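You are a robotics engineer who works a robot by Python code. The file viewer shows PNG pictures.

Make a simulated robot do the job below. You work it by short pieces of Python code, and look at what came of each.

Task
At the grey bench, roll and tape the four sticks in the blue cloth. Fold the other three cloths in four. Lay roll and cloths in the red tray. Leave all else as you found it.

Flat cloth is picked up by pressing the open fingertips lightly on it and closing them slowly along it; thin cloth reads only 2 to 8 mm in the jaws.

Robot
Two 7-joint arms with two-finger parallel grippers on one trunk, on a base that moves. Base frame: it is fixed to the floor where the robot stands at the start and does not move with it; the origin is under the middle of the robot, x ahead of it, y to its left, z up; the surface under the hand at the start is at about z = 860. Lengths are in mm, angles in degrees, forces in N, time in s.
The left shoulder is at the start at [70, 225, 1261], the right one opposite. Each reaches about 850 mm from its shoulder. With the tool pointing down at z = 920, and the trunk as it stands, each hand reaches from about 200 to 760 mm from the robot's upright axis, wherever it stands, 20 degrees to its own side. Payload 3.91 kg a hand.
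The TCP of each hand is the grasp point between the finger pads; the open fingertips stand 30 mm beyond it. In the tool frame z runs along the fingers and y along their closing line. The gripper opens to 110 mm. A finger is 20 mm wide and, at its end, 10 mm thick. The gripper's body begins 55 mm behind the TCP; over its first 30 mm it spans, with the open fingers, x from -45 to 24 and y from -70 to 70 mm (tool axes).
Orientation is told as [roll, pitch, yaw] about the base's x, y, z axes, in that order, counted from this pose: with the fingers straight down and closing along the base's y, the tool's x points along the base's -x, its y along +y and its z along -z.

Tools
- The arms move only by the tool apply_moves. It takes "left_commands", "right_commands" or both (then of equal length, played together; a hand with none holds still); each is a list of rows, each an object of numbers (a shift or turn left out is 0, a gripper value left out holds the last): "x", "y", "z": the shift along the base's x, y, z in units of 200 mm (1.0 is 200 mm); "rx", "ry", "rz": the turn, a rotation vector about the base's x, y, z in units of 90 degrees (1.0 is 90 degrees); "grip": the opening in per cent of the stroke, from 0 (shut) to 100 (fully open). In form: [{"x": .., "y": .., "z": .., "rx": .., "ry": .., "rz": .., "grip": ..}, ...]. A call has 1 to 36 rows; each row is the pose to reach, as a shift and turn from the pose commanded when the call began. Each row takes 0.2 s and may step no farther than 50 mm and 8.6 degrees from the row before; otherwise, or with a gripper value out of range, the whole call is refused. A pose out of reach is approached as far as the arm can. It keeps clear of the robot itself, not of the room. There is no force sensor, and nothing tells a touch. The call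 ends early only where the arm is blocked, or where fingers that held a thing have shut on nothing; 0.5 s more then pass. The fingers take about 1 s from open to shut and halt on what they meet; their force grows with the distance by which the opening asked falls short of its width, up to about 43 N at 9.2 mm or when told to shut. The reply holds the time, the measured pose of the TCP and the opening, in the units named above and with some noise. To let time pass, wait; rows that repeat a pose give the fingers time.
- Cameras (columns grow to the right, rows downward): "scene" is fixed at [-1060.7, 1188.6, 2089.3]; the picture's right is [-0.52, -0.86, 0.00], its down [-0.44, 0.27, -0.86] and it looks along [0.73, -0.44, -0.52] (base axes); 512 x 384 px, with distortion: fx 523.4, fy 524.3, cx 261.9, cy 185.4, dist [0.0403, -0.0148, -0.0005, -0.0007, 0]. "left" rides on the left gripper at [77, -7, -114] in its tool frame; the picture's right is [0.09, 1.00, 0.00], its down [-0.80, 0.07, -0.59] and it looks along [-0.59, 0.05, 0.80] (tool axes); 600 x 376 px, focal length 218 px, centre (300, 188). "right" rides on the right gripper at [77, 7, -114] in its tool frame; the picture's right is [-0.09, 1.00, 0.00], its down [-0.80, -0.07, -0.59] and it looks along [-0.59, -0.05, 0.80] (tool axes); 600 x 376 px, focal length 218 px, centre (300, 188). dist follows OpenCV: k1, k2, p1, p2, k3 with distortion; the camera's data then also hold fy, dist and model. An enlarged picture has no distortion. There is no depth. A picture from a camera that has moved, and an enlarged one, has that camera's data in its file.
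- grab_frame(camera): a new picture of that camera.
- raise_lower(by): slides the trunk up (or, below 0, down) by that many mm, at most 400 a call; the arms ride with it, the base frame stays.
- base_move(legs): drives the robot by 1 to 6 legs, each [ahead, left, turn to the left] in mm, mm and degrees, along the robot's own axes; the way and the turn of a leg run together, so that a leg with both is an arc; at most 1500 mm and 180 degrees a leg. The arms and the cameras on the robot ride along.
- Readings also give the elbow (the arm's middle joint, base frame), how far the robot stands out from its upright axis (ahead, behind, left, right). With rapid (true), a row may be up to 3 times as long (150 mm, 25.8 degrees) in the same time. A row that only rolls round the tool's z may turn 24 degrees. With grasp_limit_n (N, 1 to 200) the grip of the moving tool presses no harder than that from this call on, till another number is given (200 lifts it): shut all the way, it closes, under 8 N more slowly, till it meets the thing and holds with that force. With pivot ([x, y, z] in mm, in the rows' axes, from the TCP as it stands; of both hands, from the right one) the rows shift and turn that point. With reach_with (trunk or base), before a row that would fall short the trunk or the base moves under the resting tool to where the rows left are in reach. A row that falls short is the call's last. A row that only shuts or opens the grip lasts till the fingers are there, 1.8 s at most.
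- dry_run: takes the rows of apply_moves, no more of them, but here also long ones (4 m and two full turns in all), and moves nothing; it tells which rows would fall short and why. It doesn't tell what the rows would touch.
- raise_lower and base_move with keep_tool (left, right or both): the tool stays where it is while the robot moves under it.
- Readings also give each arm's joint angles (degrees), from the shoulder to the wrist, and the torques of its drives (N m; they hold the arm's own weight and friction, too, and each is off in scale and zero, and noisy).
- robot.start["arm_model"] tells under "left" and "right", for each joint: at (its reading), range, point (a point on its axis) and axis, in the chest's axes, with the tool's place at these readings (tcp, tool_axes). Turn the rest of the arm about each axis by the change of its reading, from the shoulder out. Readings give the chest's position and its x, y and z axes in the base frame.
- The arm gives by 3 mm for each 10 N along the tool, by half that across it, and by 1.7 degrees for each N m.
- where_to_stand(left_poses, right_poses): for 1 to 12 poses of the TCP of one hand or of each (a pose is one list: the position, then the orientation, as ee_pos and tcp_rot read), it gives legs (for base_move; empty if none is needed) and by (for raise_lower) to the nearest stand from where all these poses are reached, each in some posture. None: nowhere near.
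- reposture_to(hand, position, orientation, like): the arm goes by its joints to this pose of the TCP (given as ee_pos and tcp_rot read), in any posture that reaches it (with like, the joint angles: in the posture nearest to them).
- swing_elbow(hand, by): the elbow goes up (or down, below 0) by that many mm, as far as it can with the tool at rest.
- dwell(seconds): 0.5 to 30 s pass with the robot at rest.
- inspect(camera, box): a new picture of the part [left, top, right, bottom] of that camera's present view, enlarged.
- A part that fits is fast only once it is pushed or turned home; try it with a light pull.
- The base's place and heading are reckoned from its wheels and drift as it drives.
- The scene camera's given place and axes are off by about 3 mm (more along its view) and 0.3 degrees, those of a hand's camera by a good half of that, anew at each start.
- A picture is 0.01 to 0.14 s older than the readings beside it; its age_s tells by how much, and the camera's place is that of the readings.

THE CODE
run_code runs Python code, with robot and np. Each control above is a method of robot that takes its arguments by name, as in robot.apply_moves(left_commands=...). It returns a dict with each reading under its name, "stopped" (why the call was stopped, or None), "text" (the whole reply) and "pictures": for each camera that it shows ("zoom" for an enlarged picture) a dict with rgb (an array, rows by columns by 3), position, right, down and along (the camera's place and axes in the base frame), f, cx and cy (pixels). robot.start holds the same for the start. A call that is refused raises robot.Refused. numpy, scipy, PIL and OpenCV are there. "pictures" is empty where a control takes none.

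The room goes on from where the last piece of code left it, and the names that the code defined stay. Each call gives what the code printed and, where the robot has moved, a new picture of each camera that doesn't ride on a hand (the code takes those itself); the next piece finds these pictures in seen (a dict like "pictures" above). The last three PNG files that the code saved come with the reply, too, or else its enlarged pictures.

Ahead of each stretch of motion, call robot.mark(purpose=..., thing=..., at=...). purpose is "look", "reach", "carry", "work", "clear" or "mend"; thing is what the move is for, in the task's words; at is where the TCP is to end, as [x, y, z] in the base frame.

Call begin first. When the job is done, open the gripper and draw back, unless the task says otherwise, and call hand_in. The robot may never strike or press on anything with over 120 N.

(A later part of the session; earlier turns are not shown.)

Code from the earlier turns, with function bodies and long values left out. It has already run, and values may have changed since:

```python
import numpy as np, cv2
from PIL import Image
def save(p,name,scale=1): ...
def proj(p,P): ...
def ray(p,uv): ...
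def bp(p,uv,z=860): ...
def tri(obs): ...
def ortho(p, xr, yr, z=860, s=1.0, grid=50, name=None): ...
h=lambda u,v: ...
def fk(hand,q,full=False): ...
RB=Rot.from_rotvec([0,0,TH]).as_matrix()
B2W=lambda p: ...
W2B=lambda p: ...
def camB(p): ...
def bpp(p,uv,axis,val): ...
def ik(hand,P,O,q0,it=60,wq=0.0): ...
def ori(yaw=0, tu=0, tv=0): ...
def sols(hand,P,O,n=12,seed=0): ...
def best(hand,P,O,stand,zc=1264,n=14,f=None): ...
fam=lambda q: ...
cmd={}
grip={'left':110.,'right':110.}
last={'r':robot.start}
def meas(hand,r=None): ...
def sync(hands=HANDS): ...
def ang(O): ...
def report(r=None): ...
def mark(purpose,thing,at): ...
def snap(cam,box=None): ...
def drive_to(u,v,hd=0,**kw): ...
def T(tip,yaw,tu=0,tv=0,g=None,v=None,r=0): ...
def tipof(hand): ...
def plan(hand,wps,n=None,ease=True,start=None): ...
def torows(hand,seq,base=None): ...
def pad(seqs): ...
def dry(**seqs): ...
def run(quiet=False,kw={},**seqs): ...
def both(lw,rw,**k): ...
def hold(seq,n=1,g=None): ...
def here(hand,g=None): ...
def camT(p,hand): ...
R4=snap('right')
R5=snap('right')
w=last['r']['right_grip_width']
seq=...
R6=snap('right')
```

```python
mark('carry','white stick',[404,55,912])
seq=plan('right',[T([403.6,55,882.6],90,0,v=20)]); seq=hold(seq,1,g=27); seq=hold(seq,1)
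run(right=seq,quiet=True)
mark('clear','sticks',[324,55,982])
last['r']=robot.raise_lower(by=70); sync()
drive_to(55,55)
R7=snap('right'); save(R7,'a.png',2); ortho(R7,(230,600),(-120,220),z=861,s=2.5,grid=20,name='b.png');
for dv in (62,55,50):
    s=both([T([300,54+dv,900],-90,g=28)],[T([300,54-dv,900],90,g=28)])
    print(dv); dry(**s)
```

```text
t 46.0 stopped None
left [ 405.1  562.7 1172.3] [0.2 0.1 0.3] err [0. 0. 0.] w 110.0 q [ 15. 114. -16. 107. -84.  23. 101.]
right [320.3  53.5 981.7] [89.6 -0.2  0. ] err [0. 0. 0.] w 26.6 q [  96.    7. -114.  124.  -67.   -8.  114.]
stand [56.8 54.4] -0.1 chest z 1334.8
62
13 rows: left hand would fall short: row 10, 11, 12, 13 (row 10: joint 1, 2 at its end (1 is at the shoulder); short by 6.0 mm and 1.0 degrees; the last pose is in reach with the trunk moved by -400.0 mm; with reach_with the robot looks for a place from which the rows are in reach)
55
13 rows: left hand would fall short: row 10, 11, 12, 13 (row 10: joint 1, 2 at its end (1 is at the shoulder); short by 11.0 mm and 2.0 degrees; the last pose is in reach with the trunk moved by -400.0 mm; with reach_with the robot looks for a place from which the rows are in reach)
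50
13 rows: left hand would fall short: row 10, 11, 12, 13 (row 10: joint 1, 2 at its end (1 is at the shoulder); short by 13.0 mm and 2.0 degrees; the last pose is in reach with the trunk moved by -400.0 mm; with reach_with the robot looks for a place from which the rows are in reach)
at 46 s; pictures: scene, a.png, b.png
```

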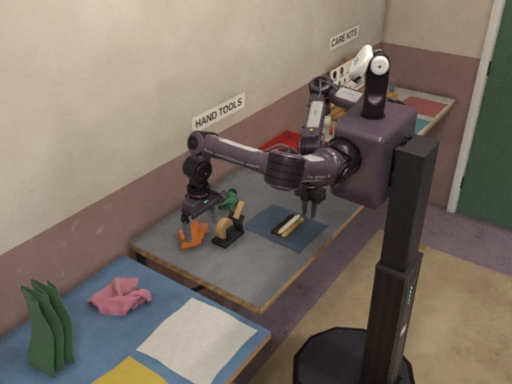

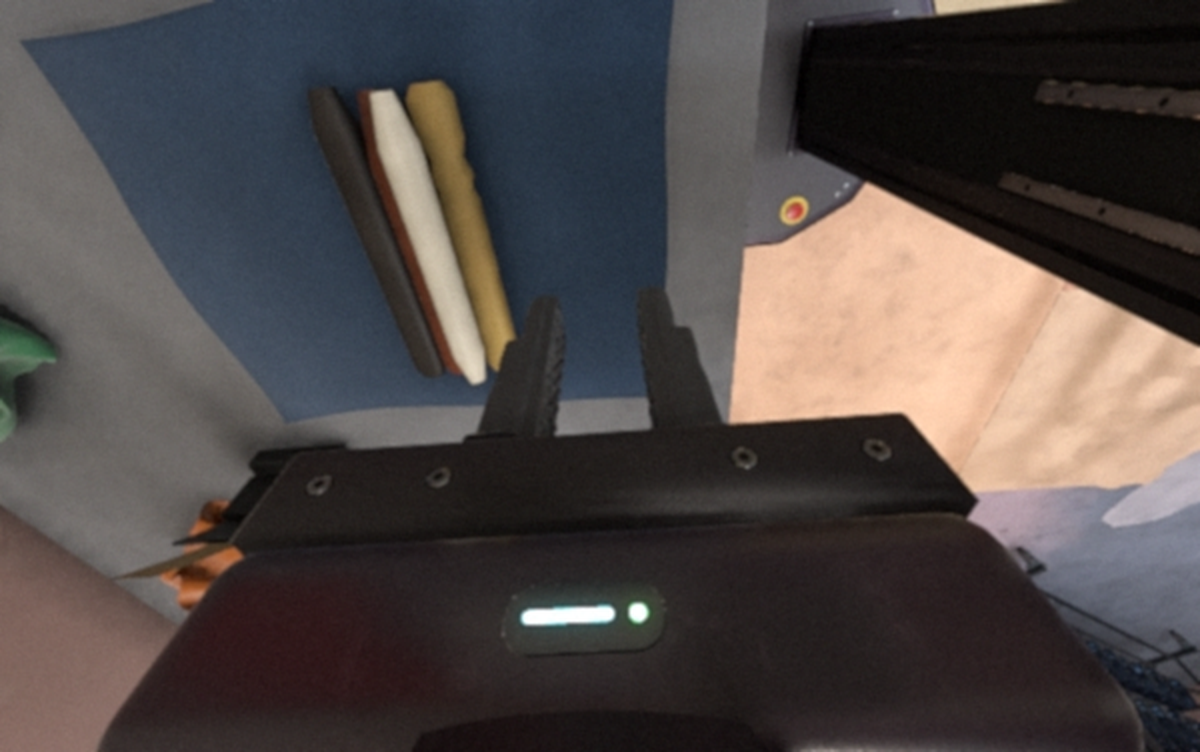

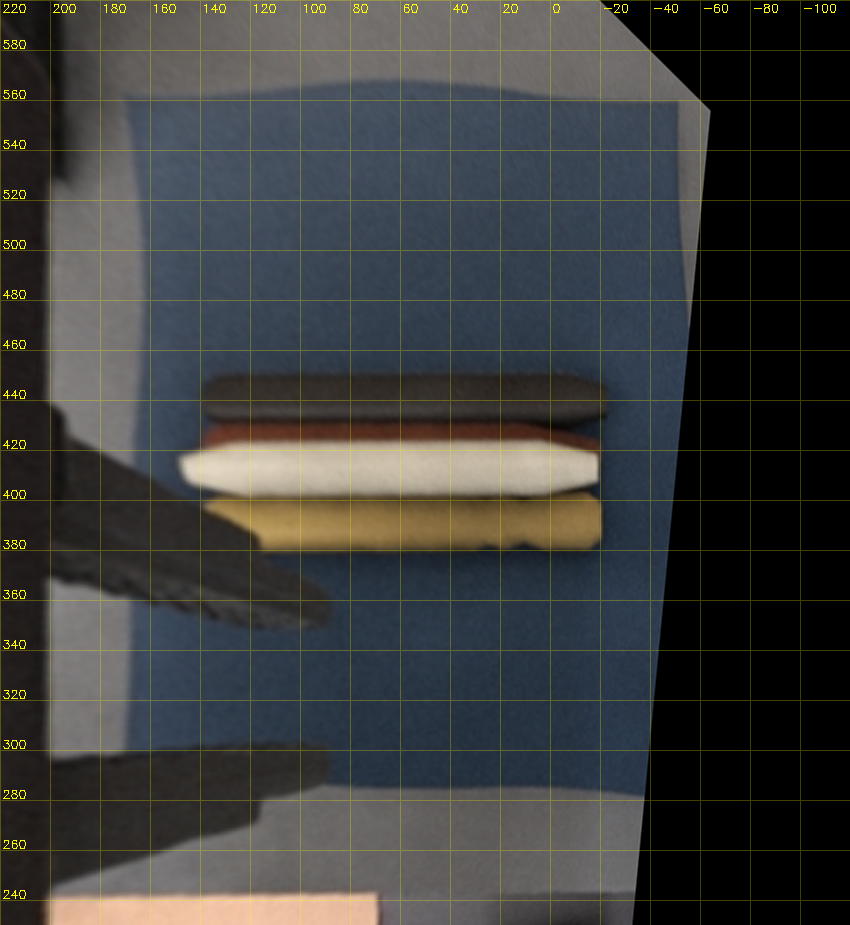

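```python
def foldpath(v,yaw,tv=0):
    return [T([302,v,861],yaw,0,tv),T([325,v,905],yaw,5,tv),T([380,v,928],yaw,15,tv),T([428,v,892],yaw,30,tv)]
for via in ([370,480,960],[400,420,950],[380,540,930]):
    for dv in (62,):
        s=both([T(via,-25,g=70,r=120),T([302,54+dv,900],-90,g=28)]+foldpath(54+dv,-90),[T([302,54-dv,930],90,g=28),T([302,54-dv,900],90)]+foldpath(54-dv,90))
        print(via,dv); dry(**s)
qL=np.array(last['r']['left_joint angles']); qR=np.array(last['r']['right_joint angles'])
def chestB(r=None):
    r=r or last['r']; return W2B(r['chest position']), RB.T@np.array(r['chest axes']).T
cp,cR=chestB()
w=T([302,130,950],-90); qT,e=ik('left',cR.T@(w['P']-cp),cR.T@w['O'],[88,25,-114,122,-60,-15,100]); print(qT,e)
for t in np.linspace(0,1,9):
    p,o,pts,_=fk('left',qL+(qT-qL)*t,True); print(cR@p+cp,ang(cR@o),cR@pts[3]+cp)
```

```text
[370, 480, 960] 62
20 rows: every row is in reach
[400, 420, 950] 62
20 rows: left hand would fall short: row 11, 12, 13, 14, 15, 16, 17, 18, 19, 20 (row 11: joint 1, 2 at its end (1 is at the shoulder); short by 11.0 mm and 2.0 degrees; another posture of the arm reaches the last pose; with reach_with the robot looks for a place from which the rows are in reach)
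[380, 540, 930] 62
21 rows: every row is in reach
[  92.5   22.2 -114.2  134.1  -71.3  -14.1  108.9] 3.991149765310157e-06
[ 401.7  560.  1171.7] [ 0.1 -0.   0.1] [ 112.2  556.9 1452.2]
[ 399.1  513.6 1101.6] [-2.9  0.8  8.2] [ 116.4  576.1 1392. ]
[ 405.8  438.4 1048.5] [-10.    2.4  15.1] [ 140.5  581.9 1336. ]
[ 410.8  347.9 1017.4] [-20.7   4.9  19.8] [ 181.2  574.2 1291.3]
[ 404.4  257.6 1005.1] [-34.1   7.7  21.4] [ 232.9  553.9 1263.5]
[ 383.3  181.7 1002.7] [-48.7   9.5  19.7] [ 288.5  522.2 1255.4]
[ 351.6  131.8 1000.3] [-63.2   9.2  15. ] [ 340.8  480.9 1266.9]
[320.2 114.4 992.2] [-76.9   6.1   8.2] [ 382.9  432.2 1295.5]
[302. 130. 980.] [-90.   0.  -0.] [ 409.9  378.3 1336.4]
at 46 s; pictures: scene
```

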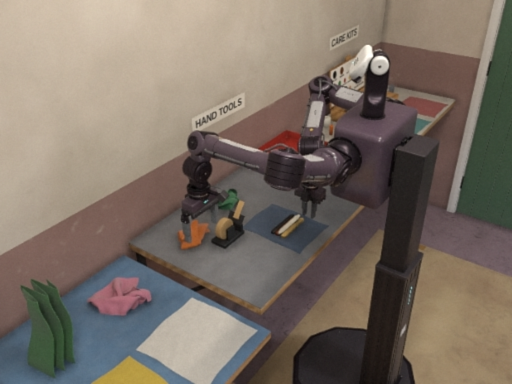

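```python
via=[370,480,960]
def strokes(v,yaw,tv): return [T([412,v,866],yaw,-25,tv),T([430,v,880],yaw,45,tv),T([440,v,866],yaw,-25,tv),T([460,v,880],yaw,45,tv)]
for dv,tv in ((30,0),(50,0),(56,0),(50,8)):
    s=both([T(via,-25,g=70,r=120),T([302,54+62,900],-90,g=28),T([302,54+62,862],-90),T([428,54+62,892],-90,30)]+strokes(54+dv,-90,tv),[T([302,54-62,930],90,g=28),T([302,54-62,900],90),T([302,54-62,862],90),T([428,54-62,892],90,30)]+strokes(54-dv,90,-tv))
    print(dv,tv); dry(**s)
```

```text
30 0
52 rows: left hand would fall short: row 16, 21, 22, 36 (row 16: the arm would meet the other arm; short by 10.0 mm and 10.0 degrees; the last pose is in reach with the trunk moved by -100.0 mm; with reach_with the robot looks for a place from which the rows are in reach)
right hand would fall short: row 36 (row 36: joint 3 at its end (1 is at the shoulder); short by 4.0 mm and 3.0 degrees; the last pose is in reach with the trunk moved by -100.0 mm; with reach_with the robot looks for a place from which the rows are in reach)
50 0
52 rows: left hand would fall short: row 22, 33, 34, 36 (row 22: the arm would meet the other arm; short by 11.0 mm and 16.0 degrees; the last pose is in reach with the trunk moved by -100.0 mm; with reach_with the robot looks for a place from which the rows are in reach)
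56 0
52 rows: left hand would fall short: row 36 (row 36: joint 3 at its end (1 is at the shoulder); short by 2.0 mm and 3.0 degrees; the last pose is in reach with the trunk moved by -100.0 mm; with reach_with the robot looks for a place from which the rows are in reach)
50 8
52 rows: every row is in reach
at 46 s; pictures: scene
```

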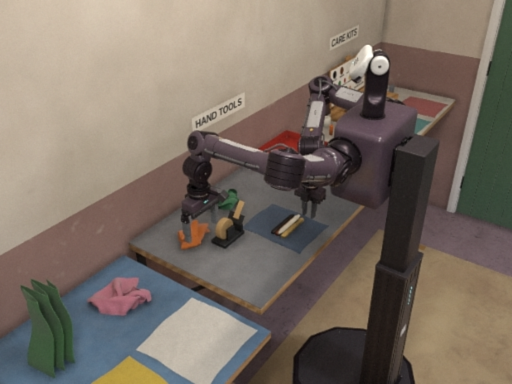

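```python
mark('reach','blue cloth',[303,56,890])
VL,VR=120,-6
s=both([T(via,-25,g=70,r=120),T([303,VL,915],-90,g=28,r=25),T([303,VL,880],-90,g=28,v=25)],[T([303,VR,925],90,g=28,r=20),T([303,VR,880],90,g=28)])
dry(**s); run(**s)
La=snap('left'); Ra=snap('right'); save(La,'a.png',2)
i1=ortho(La,(230,480),(-80,200),z=861,s=2.2,grid=20); i2=ortho(Ra,(230,480),(-80,200),z=861,s=2.2,grid=20)
Image.fromarray(np.hstack([i1,i2])).save('b.png')
print(last['r']['left_joint torques'],last['r']['right_joint torques'])
```

```text
16 rows: every row is in reach
t 50.7 stopped None
left [302.1 118.2 910.3] [-89.9  -0.1   0.1] err [-0.9 -1.8  0.3] w 28.5 q [  80.   20. -119.  124.  -68.  -26.  102.]
right [303.1  -7.4 909.6] [90.  -0.1  0. ] err [ 0.1 -1.4 -0.4] w 26.6 q [  88.   14. -127.  124.  -59.  -22.  105.]
stand [57.1 54.3] -0.1 chest z 1335.4
[9.57, -0.55, 7.7, 3.85, -0.11, 0.03, 0.05] [12.26, -0.01, 4.79, 2.64, -0.03, 0.17, 0.0]
at 51 s; pictures: scene, a.png, b.png
```

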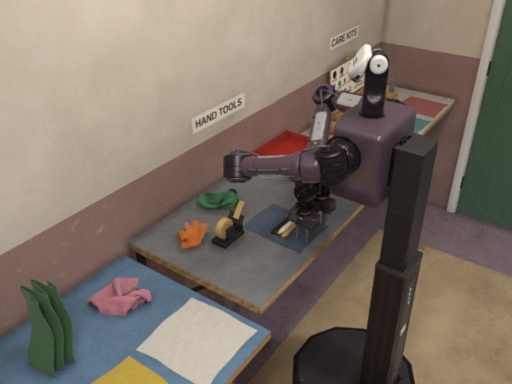

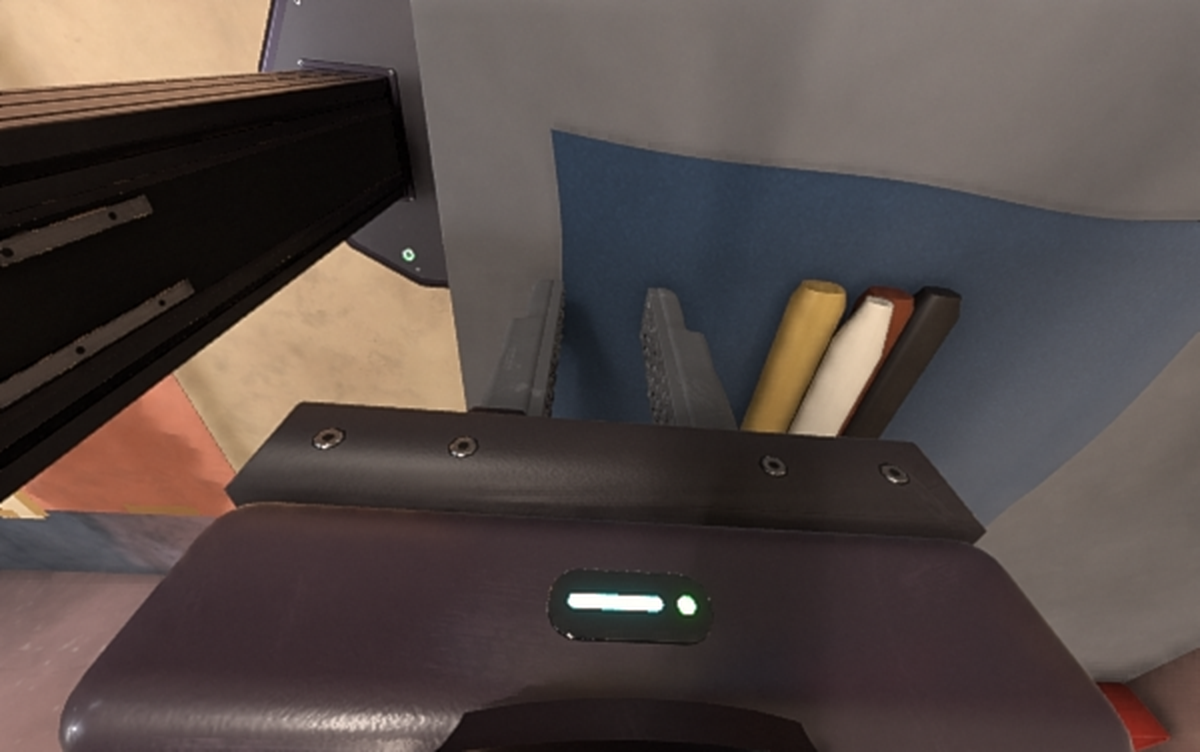

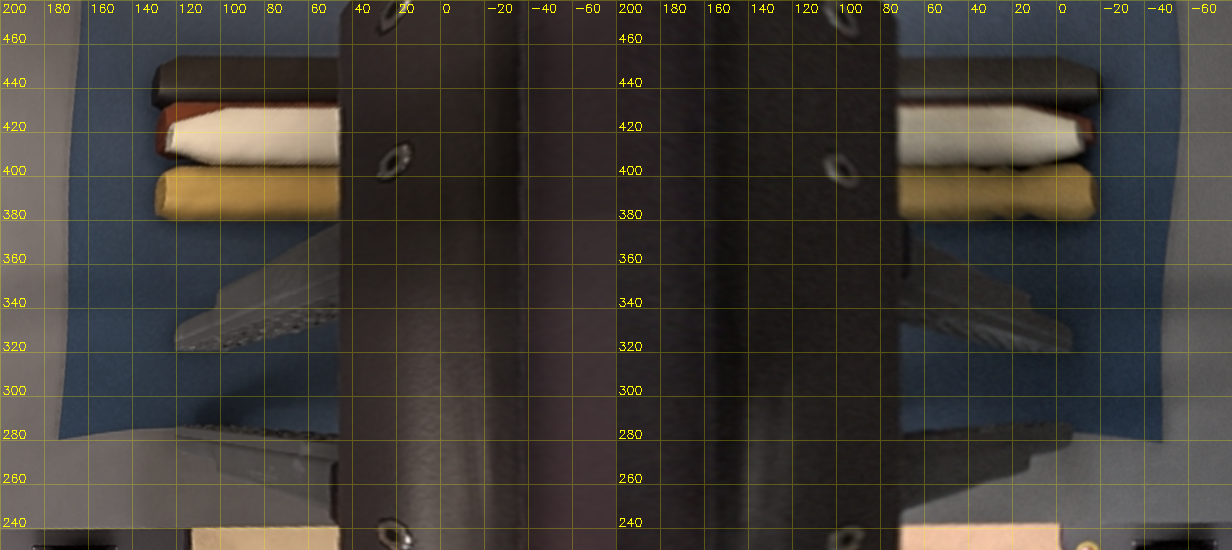

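```python
mark('reach','blue cloth',[305,56,889])
s=both([T([305.5,VL,859.0],-90,v=12)],[T([305,VR,859.5],90,v=12)])
run(**s)
print(last['r']['left_joint torques'],last['r']['right_joint torques'])
La=snap('left',[220,100,380,215]); Ra=snap('right',[220,100,380,215]); Image.fromarray(np.hstack([La['rgb'],Ra['rgb']])).save('a.png')
```

```text
t 51.7 stopped None
left [304.6 118.1 891.1] [-90.   -0.1   0.1] err [-0.9 -1.9  2.1] w 28.5 q [  78.   19. -120.  120.  -65.  -27.   98.]
right [304.3  -6.6 891.2] [90.2 -0.   0.1] err [-0.7 -0.6  1.7] w 26.6 q [  86.   14. -128.  121.  -57.  -23.  102.]
stand [57.1 54.3] -0.1 chest z 1335.8
[8.46, -1.16, 6.94, 2.78, 0.46, 0.07, 0.02] [11.42, 0.33, 4.06, 1.82, 0.34, 0.18, 0.03]
at 52 s; pictures: scene, a.png
```

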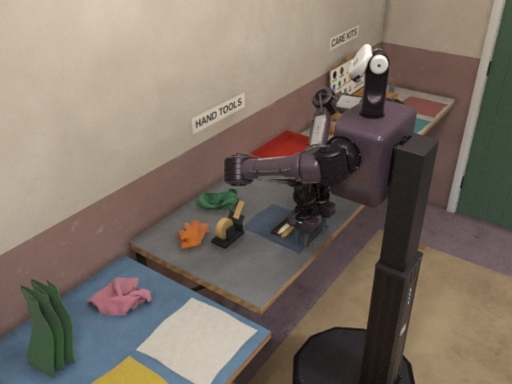

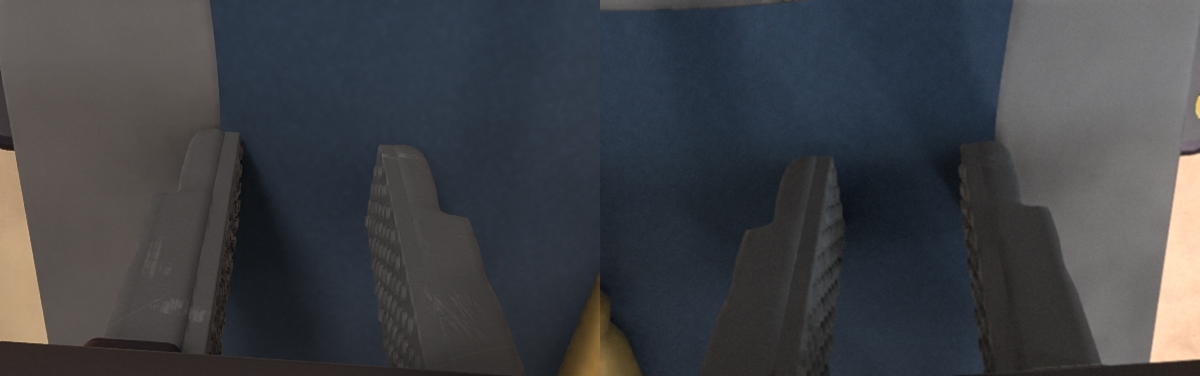

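```python
def pinch_rows(hand,gs,shift):
    P,O=cmd[hand]; g0=grip[hand]; out=[]; prev=g0
    for g in list(gs)+[gs[-1]]:
        f=(g0-prev)/(g0-gs[-1]); out.append((P+np.array(shift)*f,O,float(g))); prev=g
    return out
mark('work','blue cloth',[317,56,889])
gs=[23,18,13,7,0]
run(left=hold(pinch_rows('left',gs,[12,0,0]),1),right=hold(pinch_rows('right',gs,[12,0,0]),1),kw=dict(grasp_limit_n=20))
La=snap('left',[220,100,380,215]); Ra=snap('right',[220,100,380,215]); Image.fromarray(np.hstack([La['rgb'],Ra['rgb']])).save('a.png')
```

```text
t 53.8 stopped None
left [315.1 117.9 891.2] [-90.3   0.2   0.1] err [-2.4 -2.1  2.2] w 0.8 q [  78.   20. -120.  119.  -65.  -26.   96.]
right [315.1  -6.3 891.3] [90.1  0.1 -0.4] err [-1.9 -0.3  1.8] w 0.8 q [  86.   15. -128.  120.  -56.  -22.  100.]
stand [57.1 54.3] -0.1 chest z 1335.5
at 54 s; pictures: scene, a.png
```

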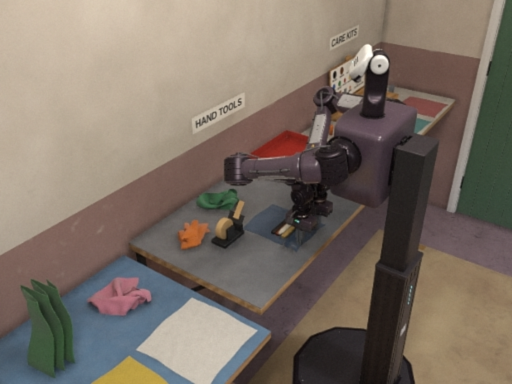

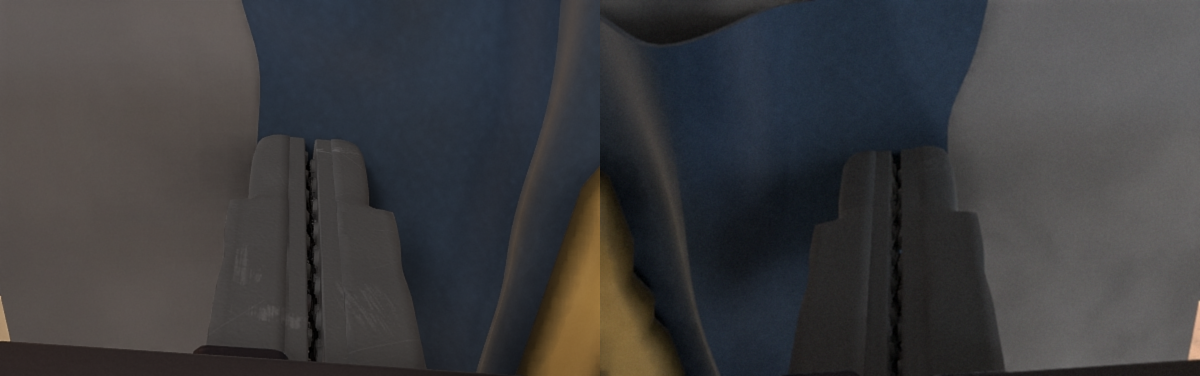

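```python
La=snap('left'); Ra=snap('right'); save(La,'a.png',2); save(Ra,'b.png',2)
zs=snap('scene',[235,190,335,265]); save(zs,'c.png',2)
```

```text
at 54 s; pictures: a.png, b.png, c.png
```

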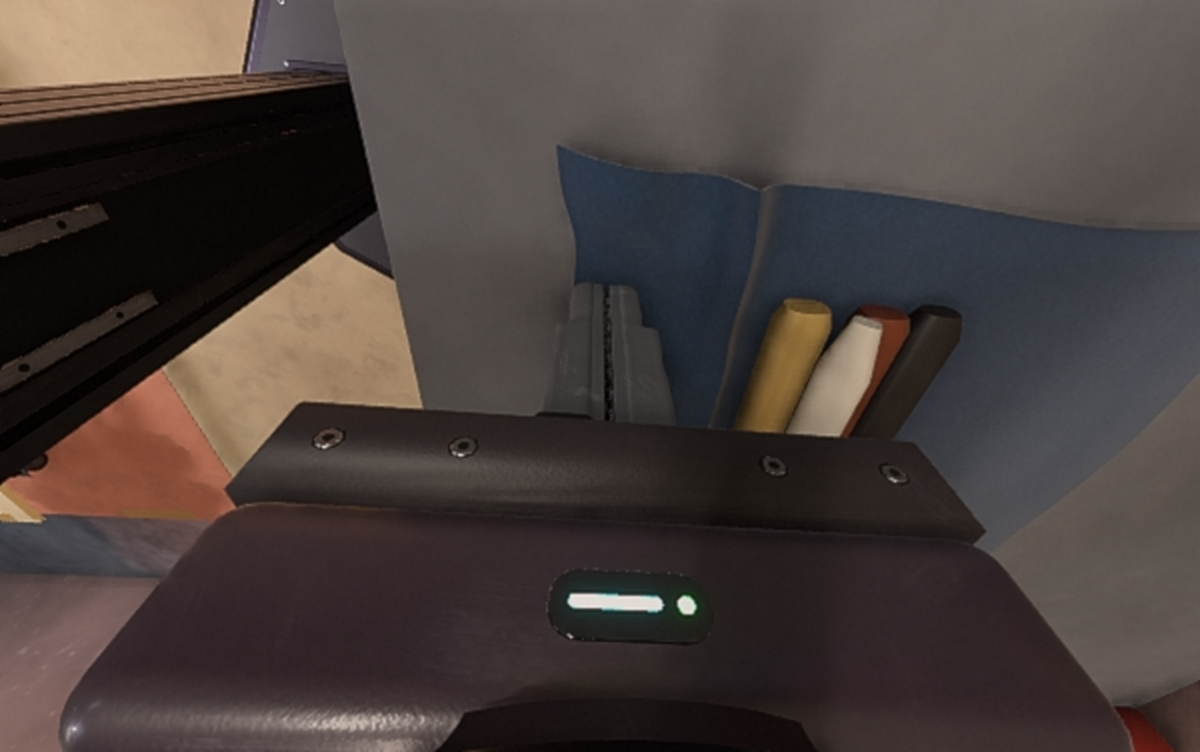

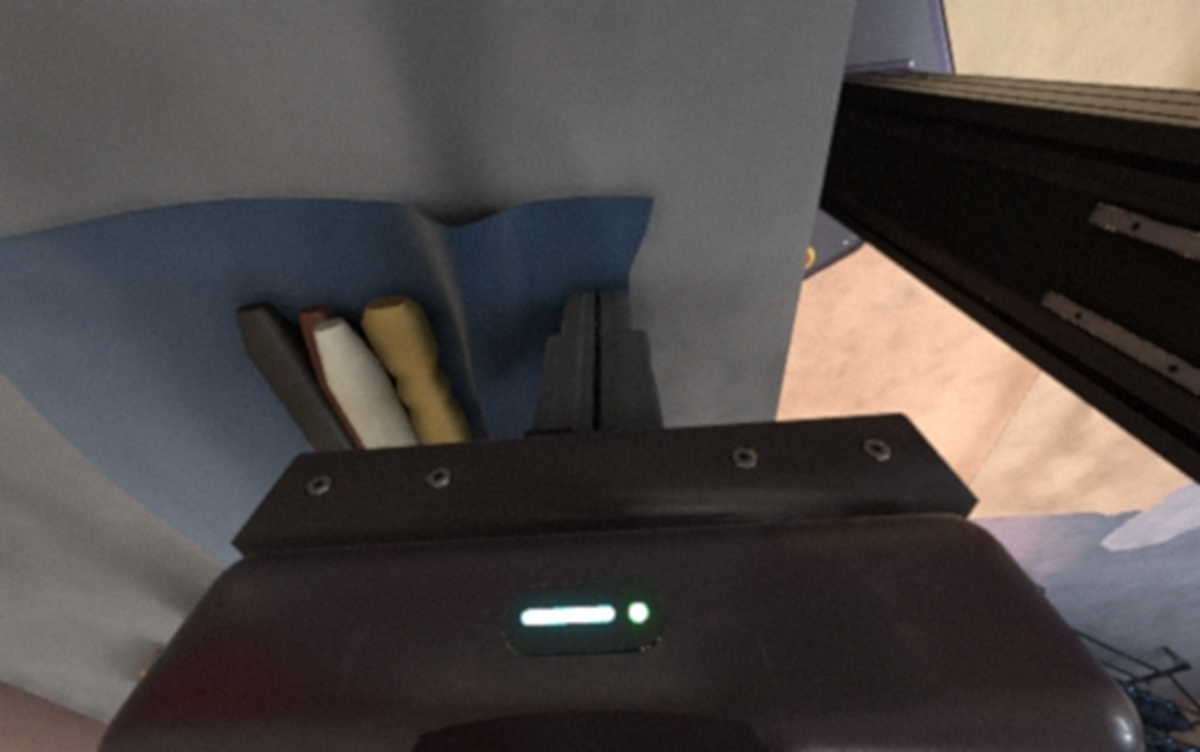

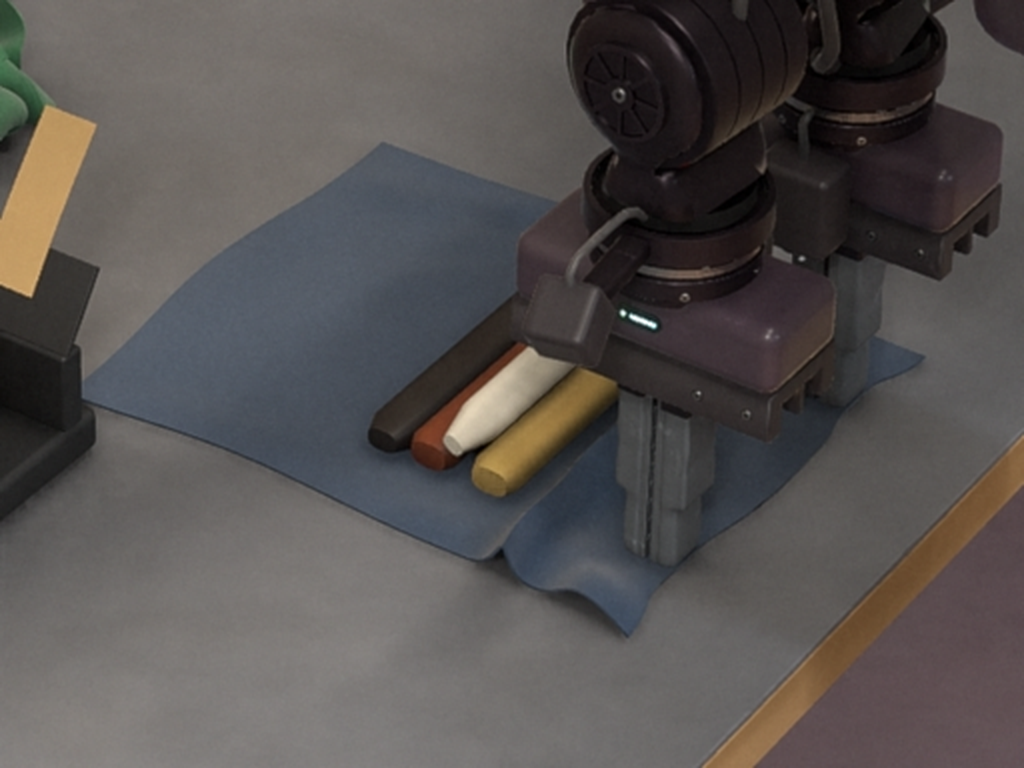

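```python
z1=snap('left',[270,60,430,160]); save(z1,'a.png',2)
z2=snap('right',[170,70,340,176]); save(z2,'b.png',2)
z3=snap('scene',[265,222,315,260]); save(z3,'c.png',2)
print(z1['f'],z2['f'],z3['f'])
```

```text
817.1 769.1 5292.8
at 54 s; pictures: a.png, b.png, c.png
```

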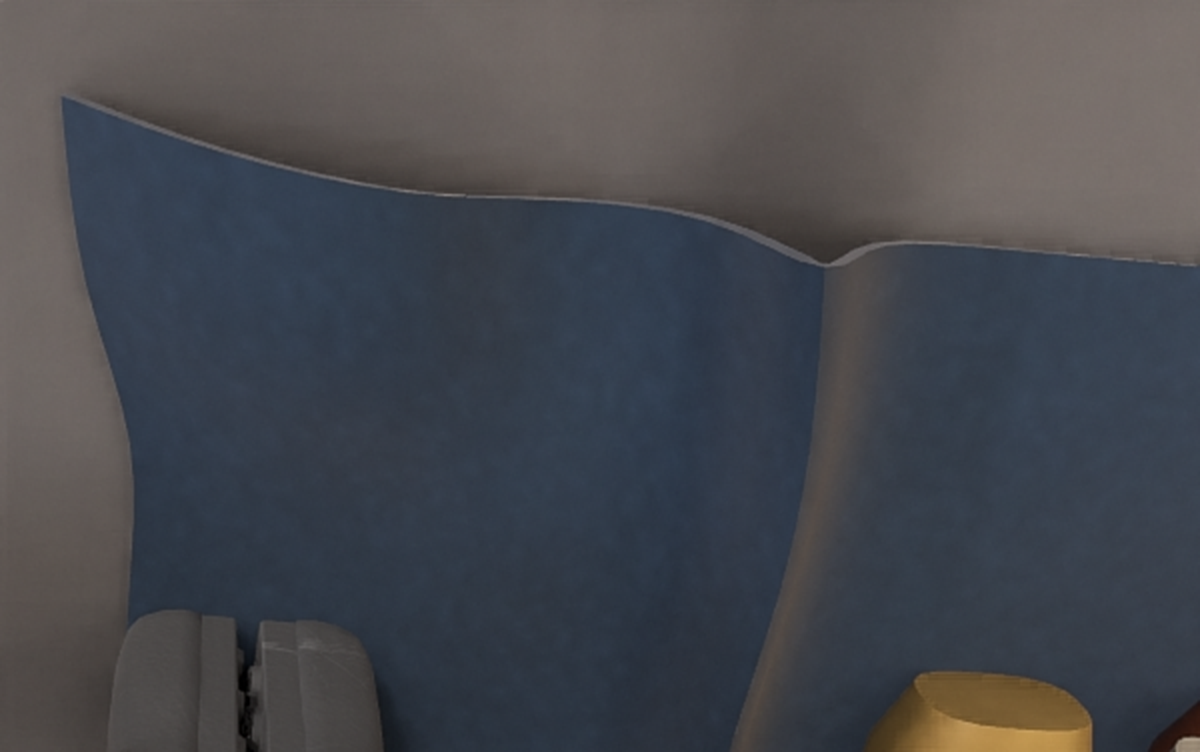

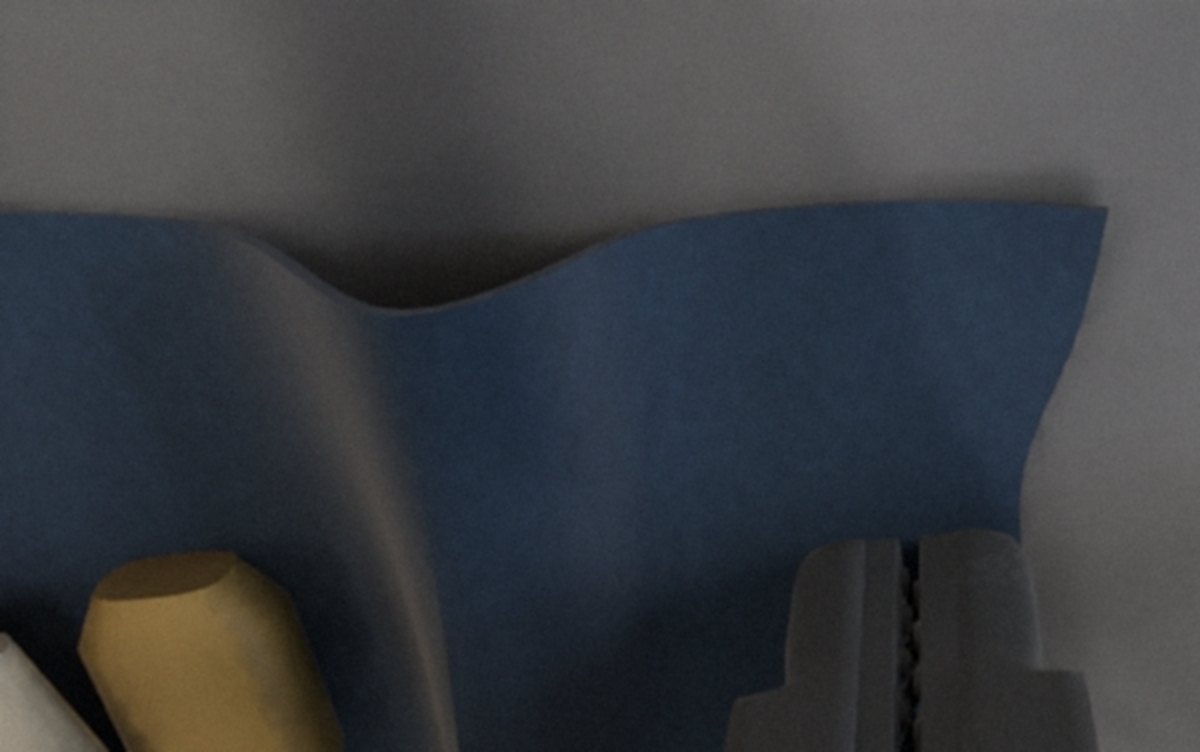

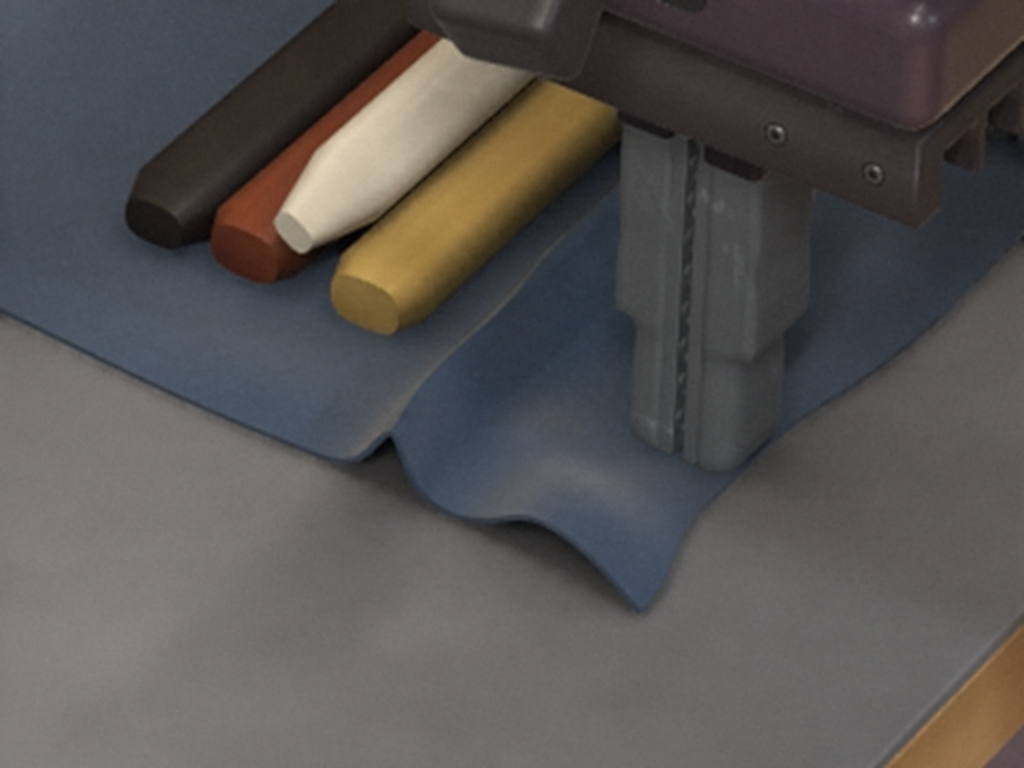

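```python
def test(du):
    lw=[T([262,VL,859],-90),T([264,VL+10,890],-90),T([258,131,880],0,g=75),T([258,131,859],0),T([258,123,859],0,g=0),T([290,123,925],0,8),T([350,123,945],0,18),T([408,123,888],0,30)]
    rw=[T([262,VR,859],90),T([264,VR-10,890],90),T([258,-8,880],180,g=75),T([258,-8,859],180),T([258,0,859],180,g=0),T([290,0,925],180,8),T([350,0,945],180,18),T([408,0,888],180,30)]
    for w in lw+rw: w['P']=w['P']+[du,0,0]
    dry(**both(lw,rw))
test(0); test(40)
```

```text
24 rows: left hand would fall short: row 12, 13, 14, 15, 16, 17, 18, 19, 20, 21 (row 12: joint 5, 7 at its end (1 is at the shoulder); short by 2.0 mm and 4.0 degrees; another posture of the arm reaches the last pose; with reach_with the robot looks for a place from which the rows are in reach)
23 rows: left hand would fall short: row 12, 13, 14, 15, 16, 17, 18, 19 (row 12: joint 5, 7 at its end (1 is at the shoulder); short by 1.0 mm and 4.0 degrees; another posture of the arm reaches the last pose; with reach_with the robot looks for a place from which the rows are in reach)
at 54 s; pictures: scene
```

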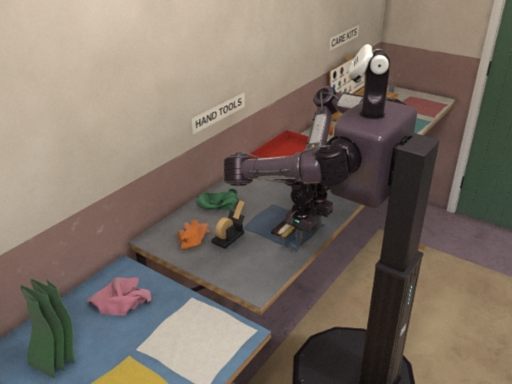

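```python
def test(du):
    lw=[T([262,VL,859],-90),T([264,VL+10,890],-90),T([258,131,880],180,g=75),T([258,131,859],180),T([258,123,859],180,g=0),T([290,123,925],180,8),T([350,123,945],180,18),T([408,123,888],180,30)]
    rw=[T([262,VR,859],90),T([264,VR-10,890],90),T([258,-8,880],180,g=75),T([258,-8,859],180),T([258,0,859],180,g=0),T([290,0,925],180,8),T([350,0,945],180,18),T([408,0,888],180,30)]
    for w in lw+rw: w['P']=w['P']+[du,0,0]
    dry(**both(lw,rw))
test(0); test(15)
```

```text
24 rows: every row is in reach
23 rows: every row is in reach
at 54 s; pictures: scene
```

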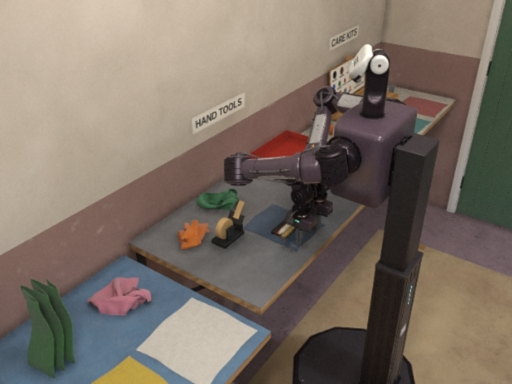

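```python
mark('mend','blue cloth',[262,56,889])
s=both([T([264,VL,859.3],-90,v=13)],[T([264,VR,859.7],90,v=13)]); run(**s,quiet=True)
mark('reach','blue cloth',[260,60,905])
s=both([T([264,VL+3,885],-90,v=20,r=10),T([262,135,890],-135,g=40),T([260,131,877],180,g=75)],[T([264,VR-3,885],90,v=20,r=10),T([262,-14,890],135,g=40),T([260,-8,877],180,g=75)])
dry(**s); run(**s)
La=snap('left'); Ra=snap('right'); save(La,'a.png',2)
i1=ortho(La,(220,460),(-80,200),z=861,s=2.2,grid=20); i2=ortho(Ra,(220,460),(-80,200),z=861,s=2.2,grid=20)
Image.fromarray(np.hstack([i1,i2])).save('b.png')
zs=snap('scene',[235,190,335,265]); save(zs,'c.png',2)
```

```text
14 rows: every row is in reach
t 58.6 stopped None
left [259.6 128.8 907.4] [179.8   0.1  -0. ] err [-0.4 -2.2  0.4] w 74.8 q [  86.   12. -129.  129.  -60.  -28.   21.]
right [260.1  -8.3 907.5] [-179.7   -0.     0.1] err [ 0.1 -0.3  0.5] w 75.1 q [  94.    2. -136.  129.  -50.  -23.   27.]
stand [57.1 54.3] -0.1 chest z 1337.4
at 59 s; pictures: scene, a.png, b.png, c.png
```

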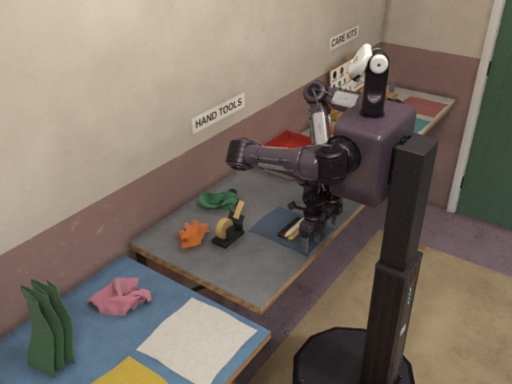

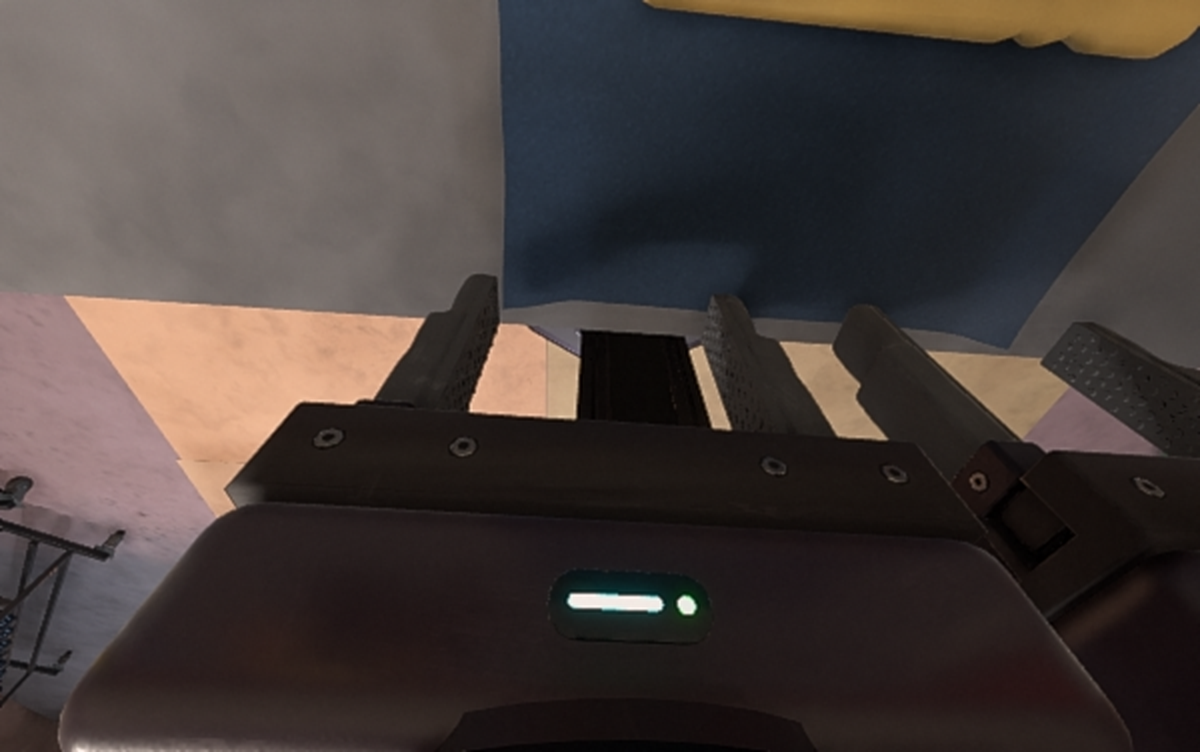

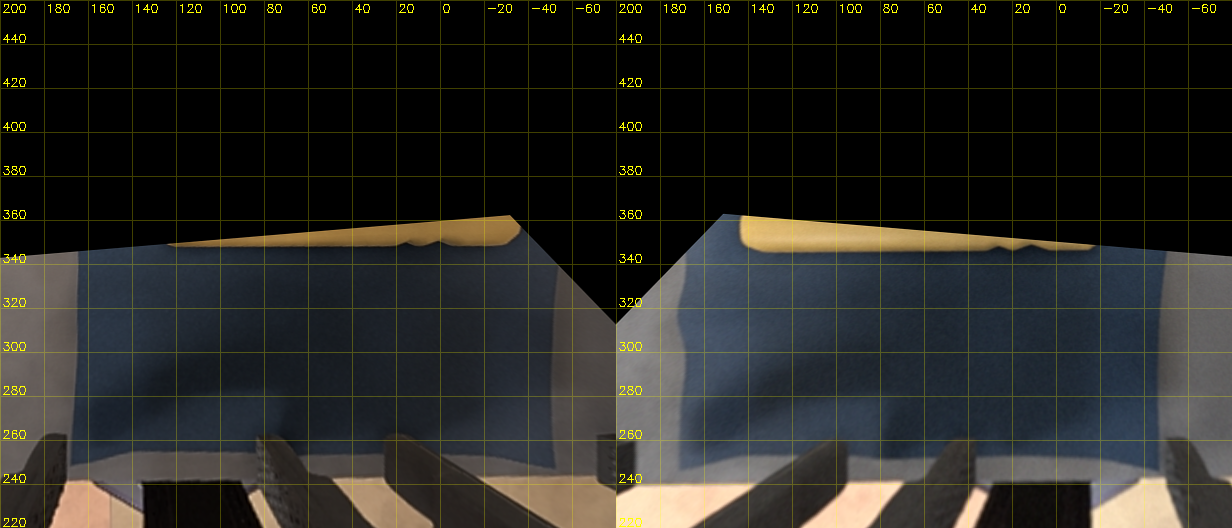

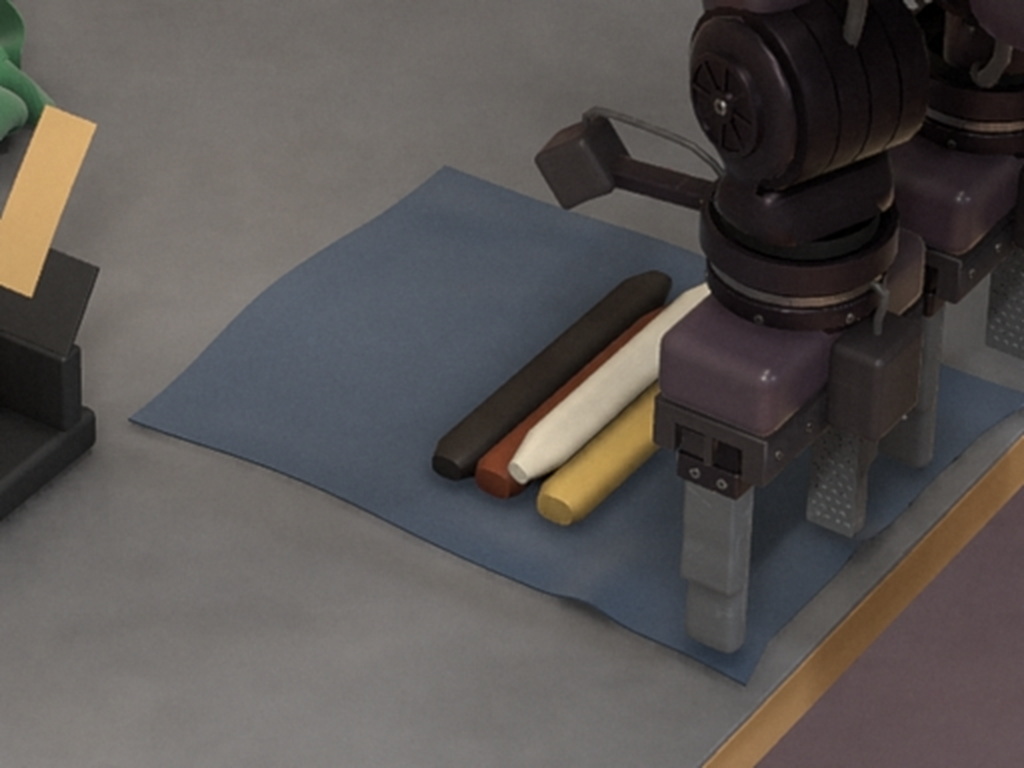

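```python
mark('work','blue cloth',[261,60,889])
s=both([T([261.5,127.5,858.8],180,v=12)],[T([261,-6.5,858.8],180,v=12)])
def close_rows(last_row,gs,shift=(0,0,0),fs=None):
    P,O,g0=last_row; out=[]; gs=list(gs)+[gs[-1]]
    fs=fs if fs is not None else np.clip(np.linspace(-1,1,len(gs)),0,1)
    return [(P+np.array(shift)*f,O,float(g)) for g,f in zip(gs,fs)]
gs=[67,59,51,43,35,27,20,13,0]
s['left']=hold(s['left'],1); s['right']=hold(s['right'],1)
s['left']+=close_rows(s['left'][-1],gs,[0,-4,0]); s['right']+=close_rows(s['right'][-1],gs,[0,4,0])
dry(**s); run(**s)
La=snap('left'); Ra=snap('right'); save(La,'a.png',2); save(Ra,'b.png',2)
zs=snap('scene',[250,200,335,265]); save(zs,'c.png',2)
```

```text
14 rows: every row is in reach
t 66.3 stopped None
left [260.8 122.7 891.3] [179.9   0.2   0.2] err [-0.7 -0.8  2.5] w 2.5 q [  84.   10. -130.  126.  -57.  -28.   19.]
right [261.5  -2.8 891.4] [-179.8    0.3   -0.1] err [ 0.5 -0.3  2.6] w 9.3 q [  89.    5. -134.  126.  -53.  -25.   23.]
stand [57.1 54.3] -0.1 chest z 1335.8
at 66 s; pictures: scene, a.png, b.png, c.png
```

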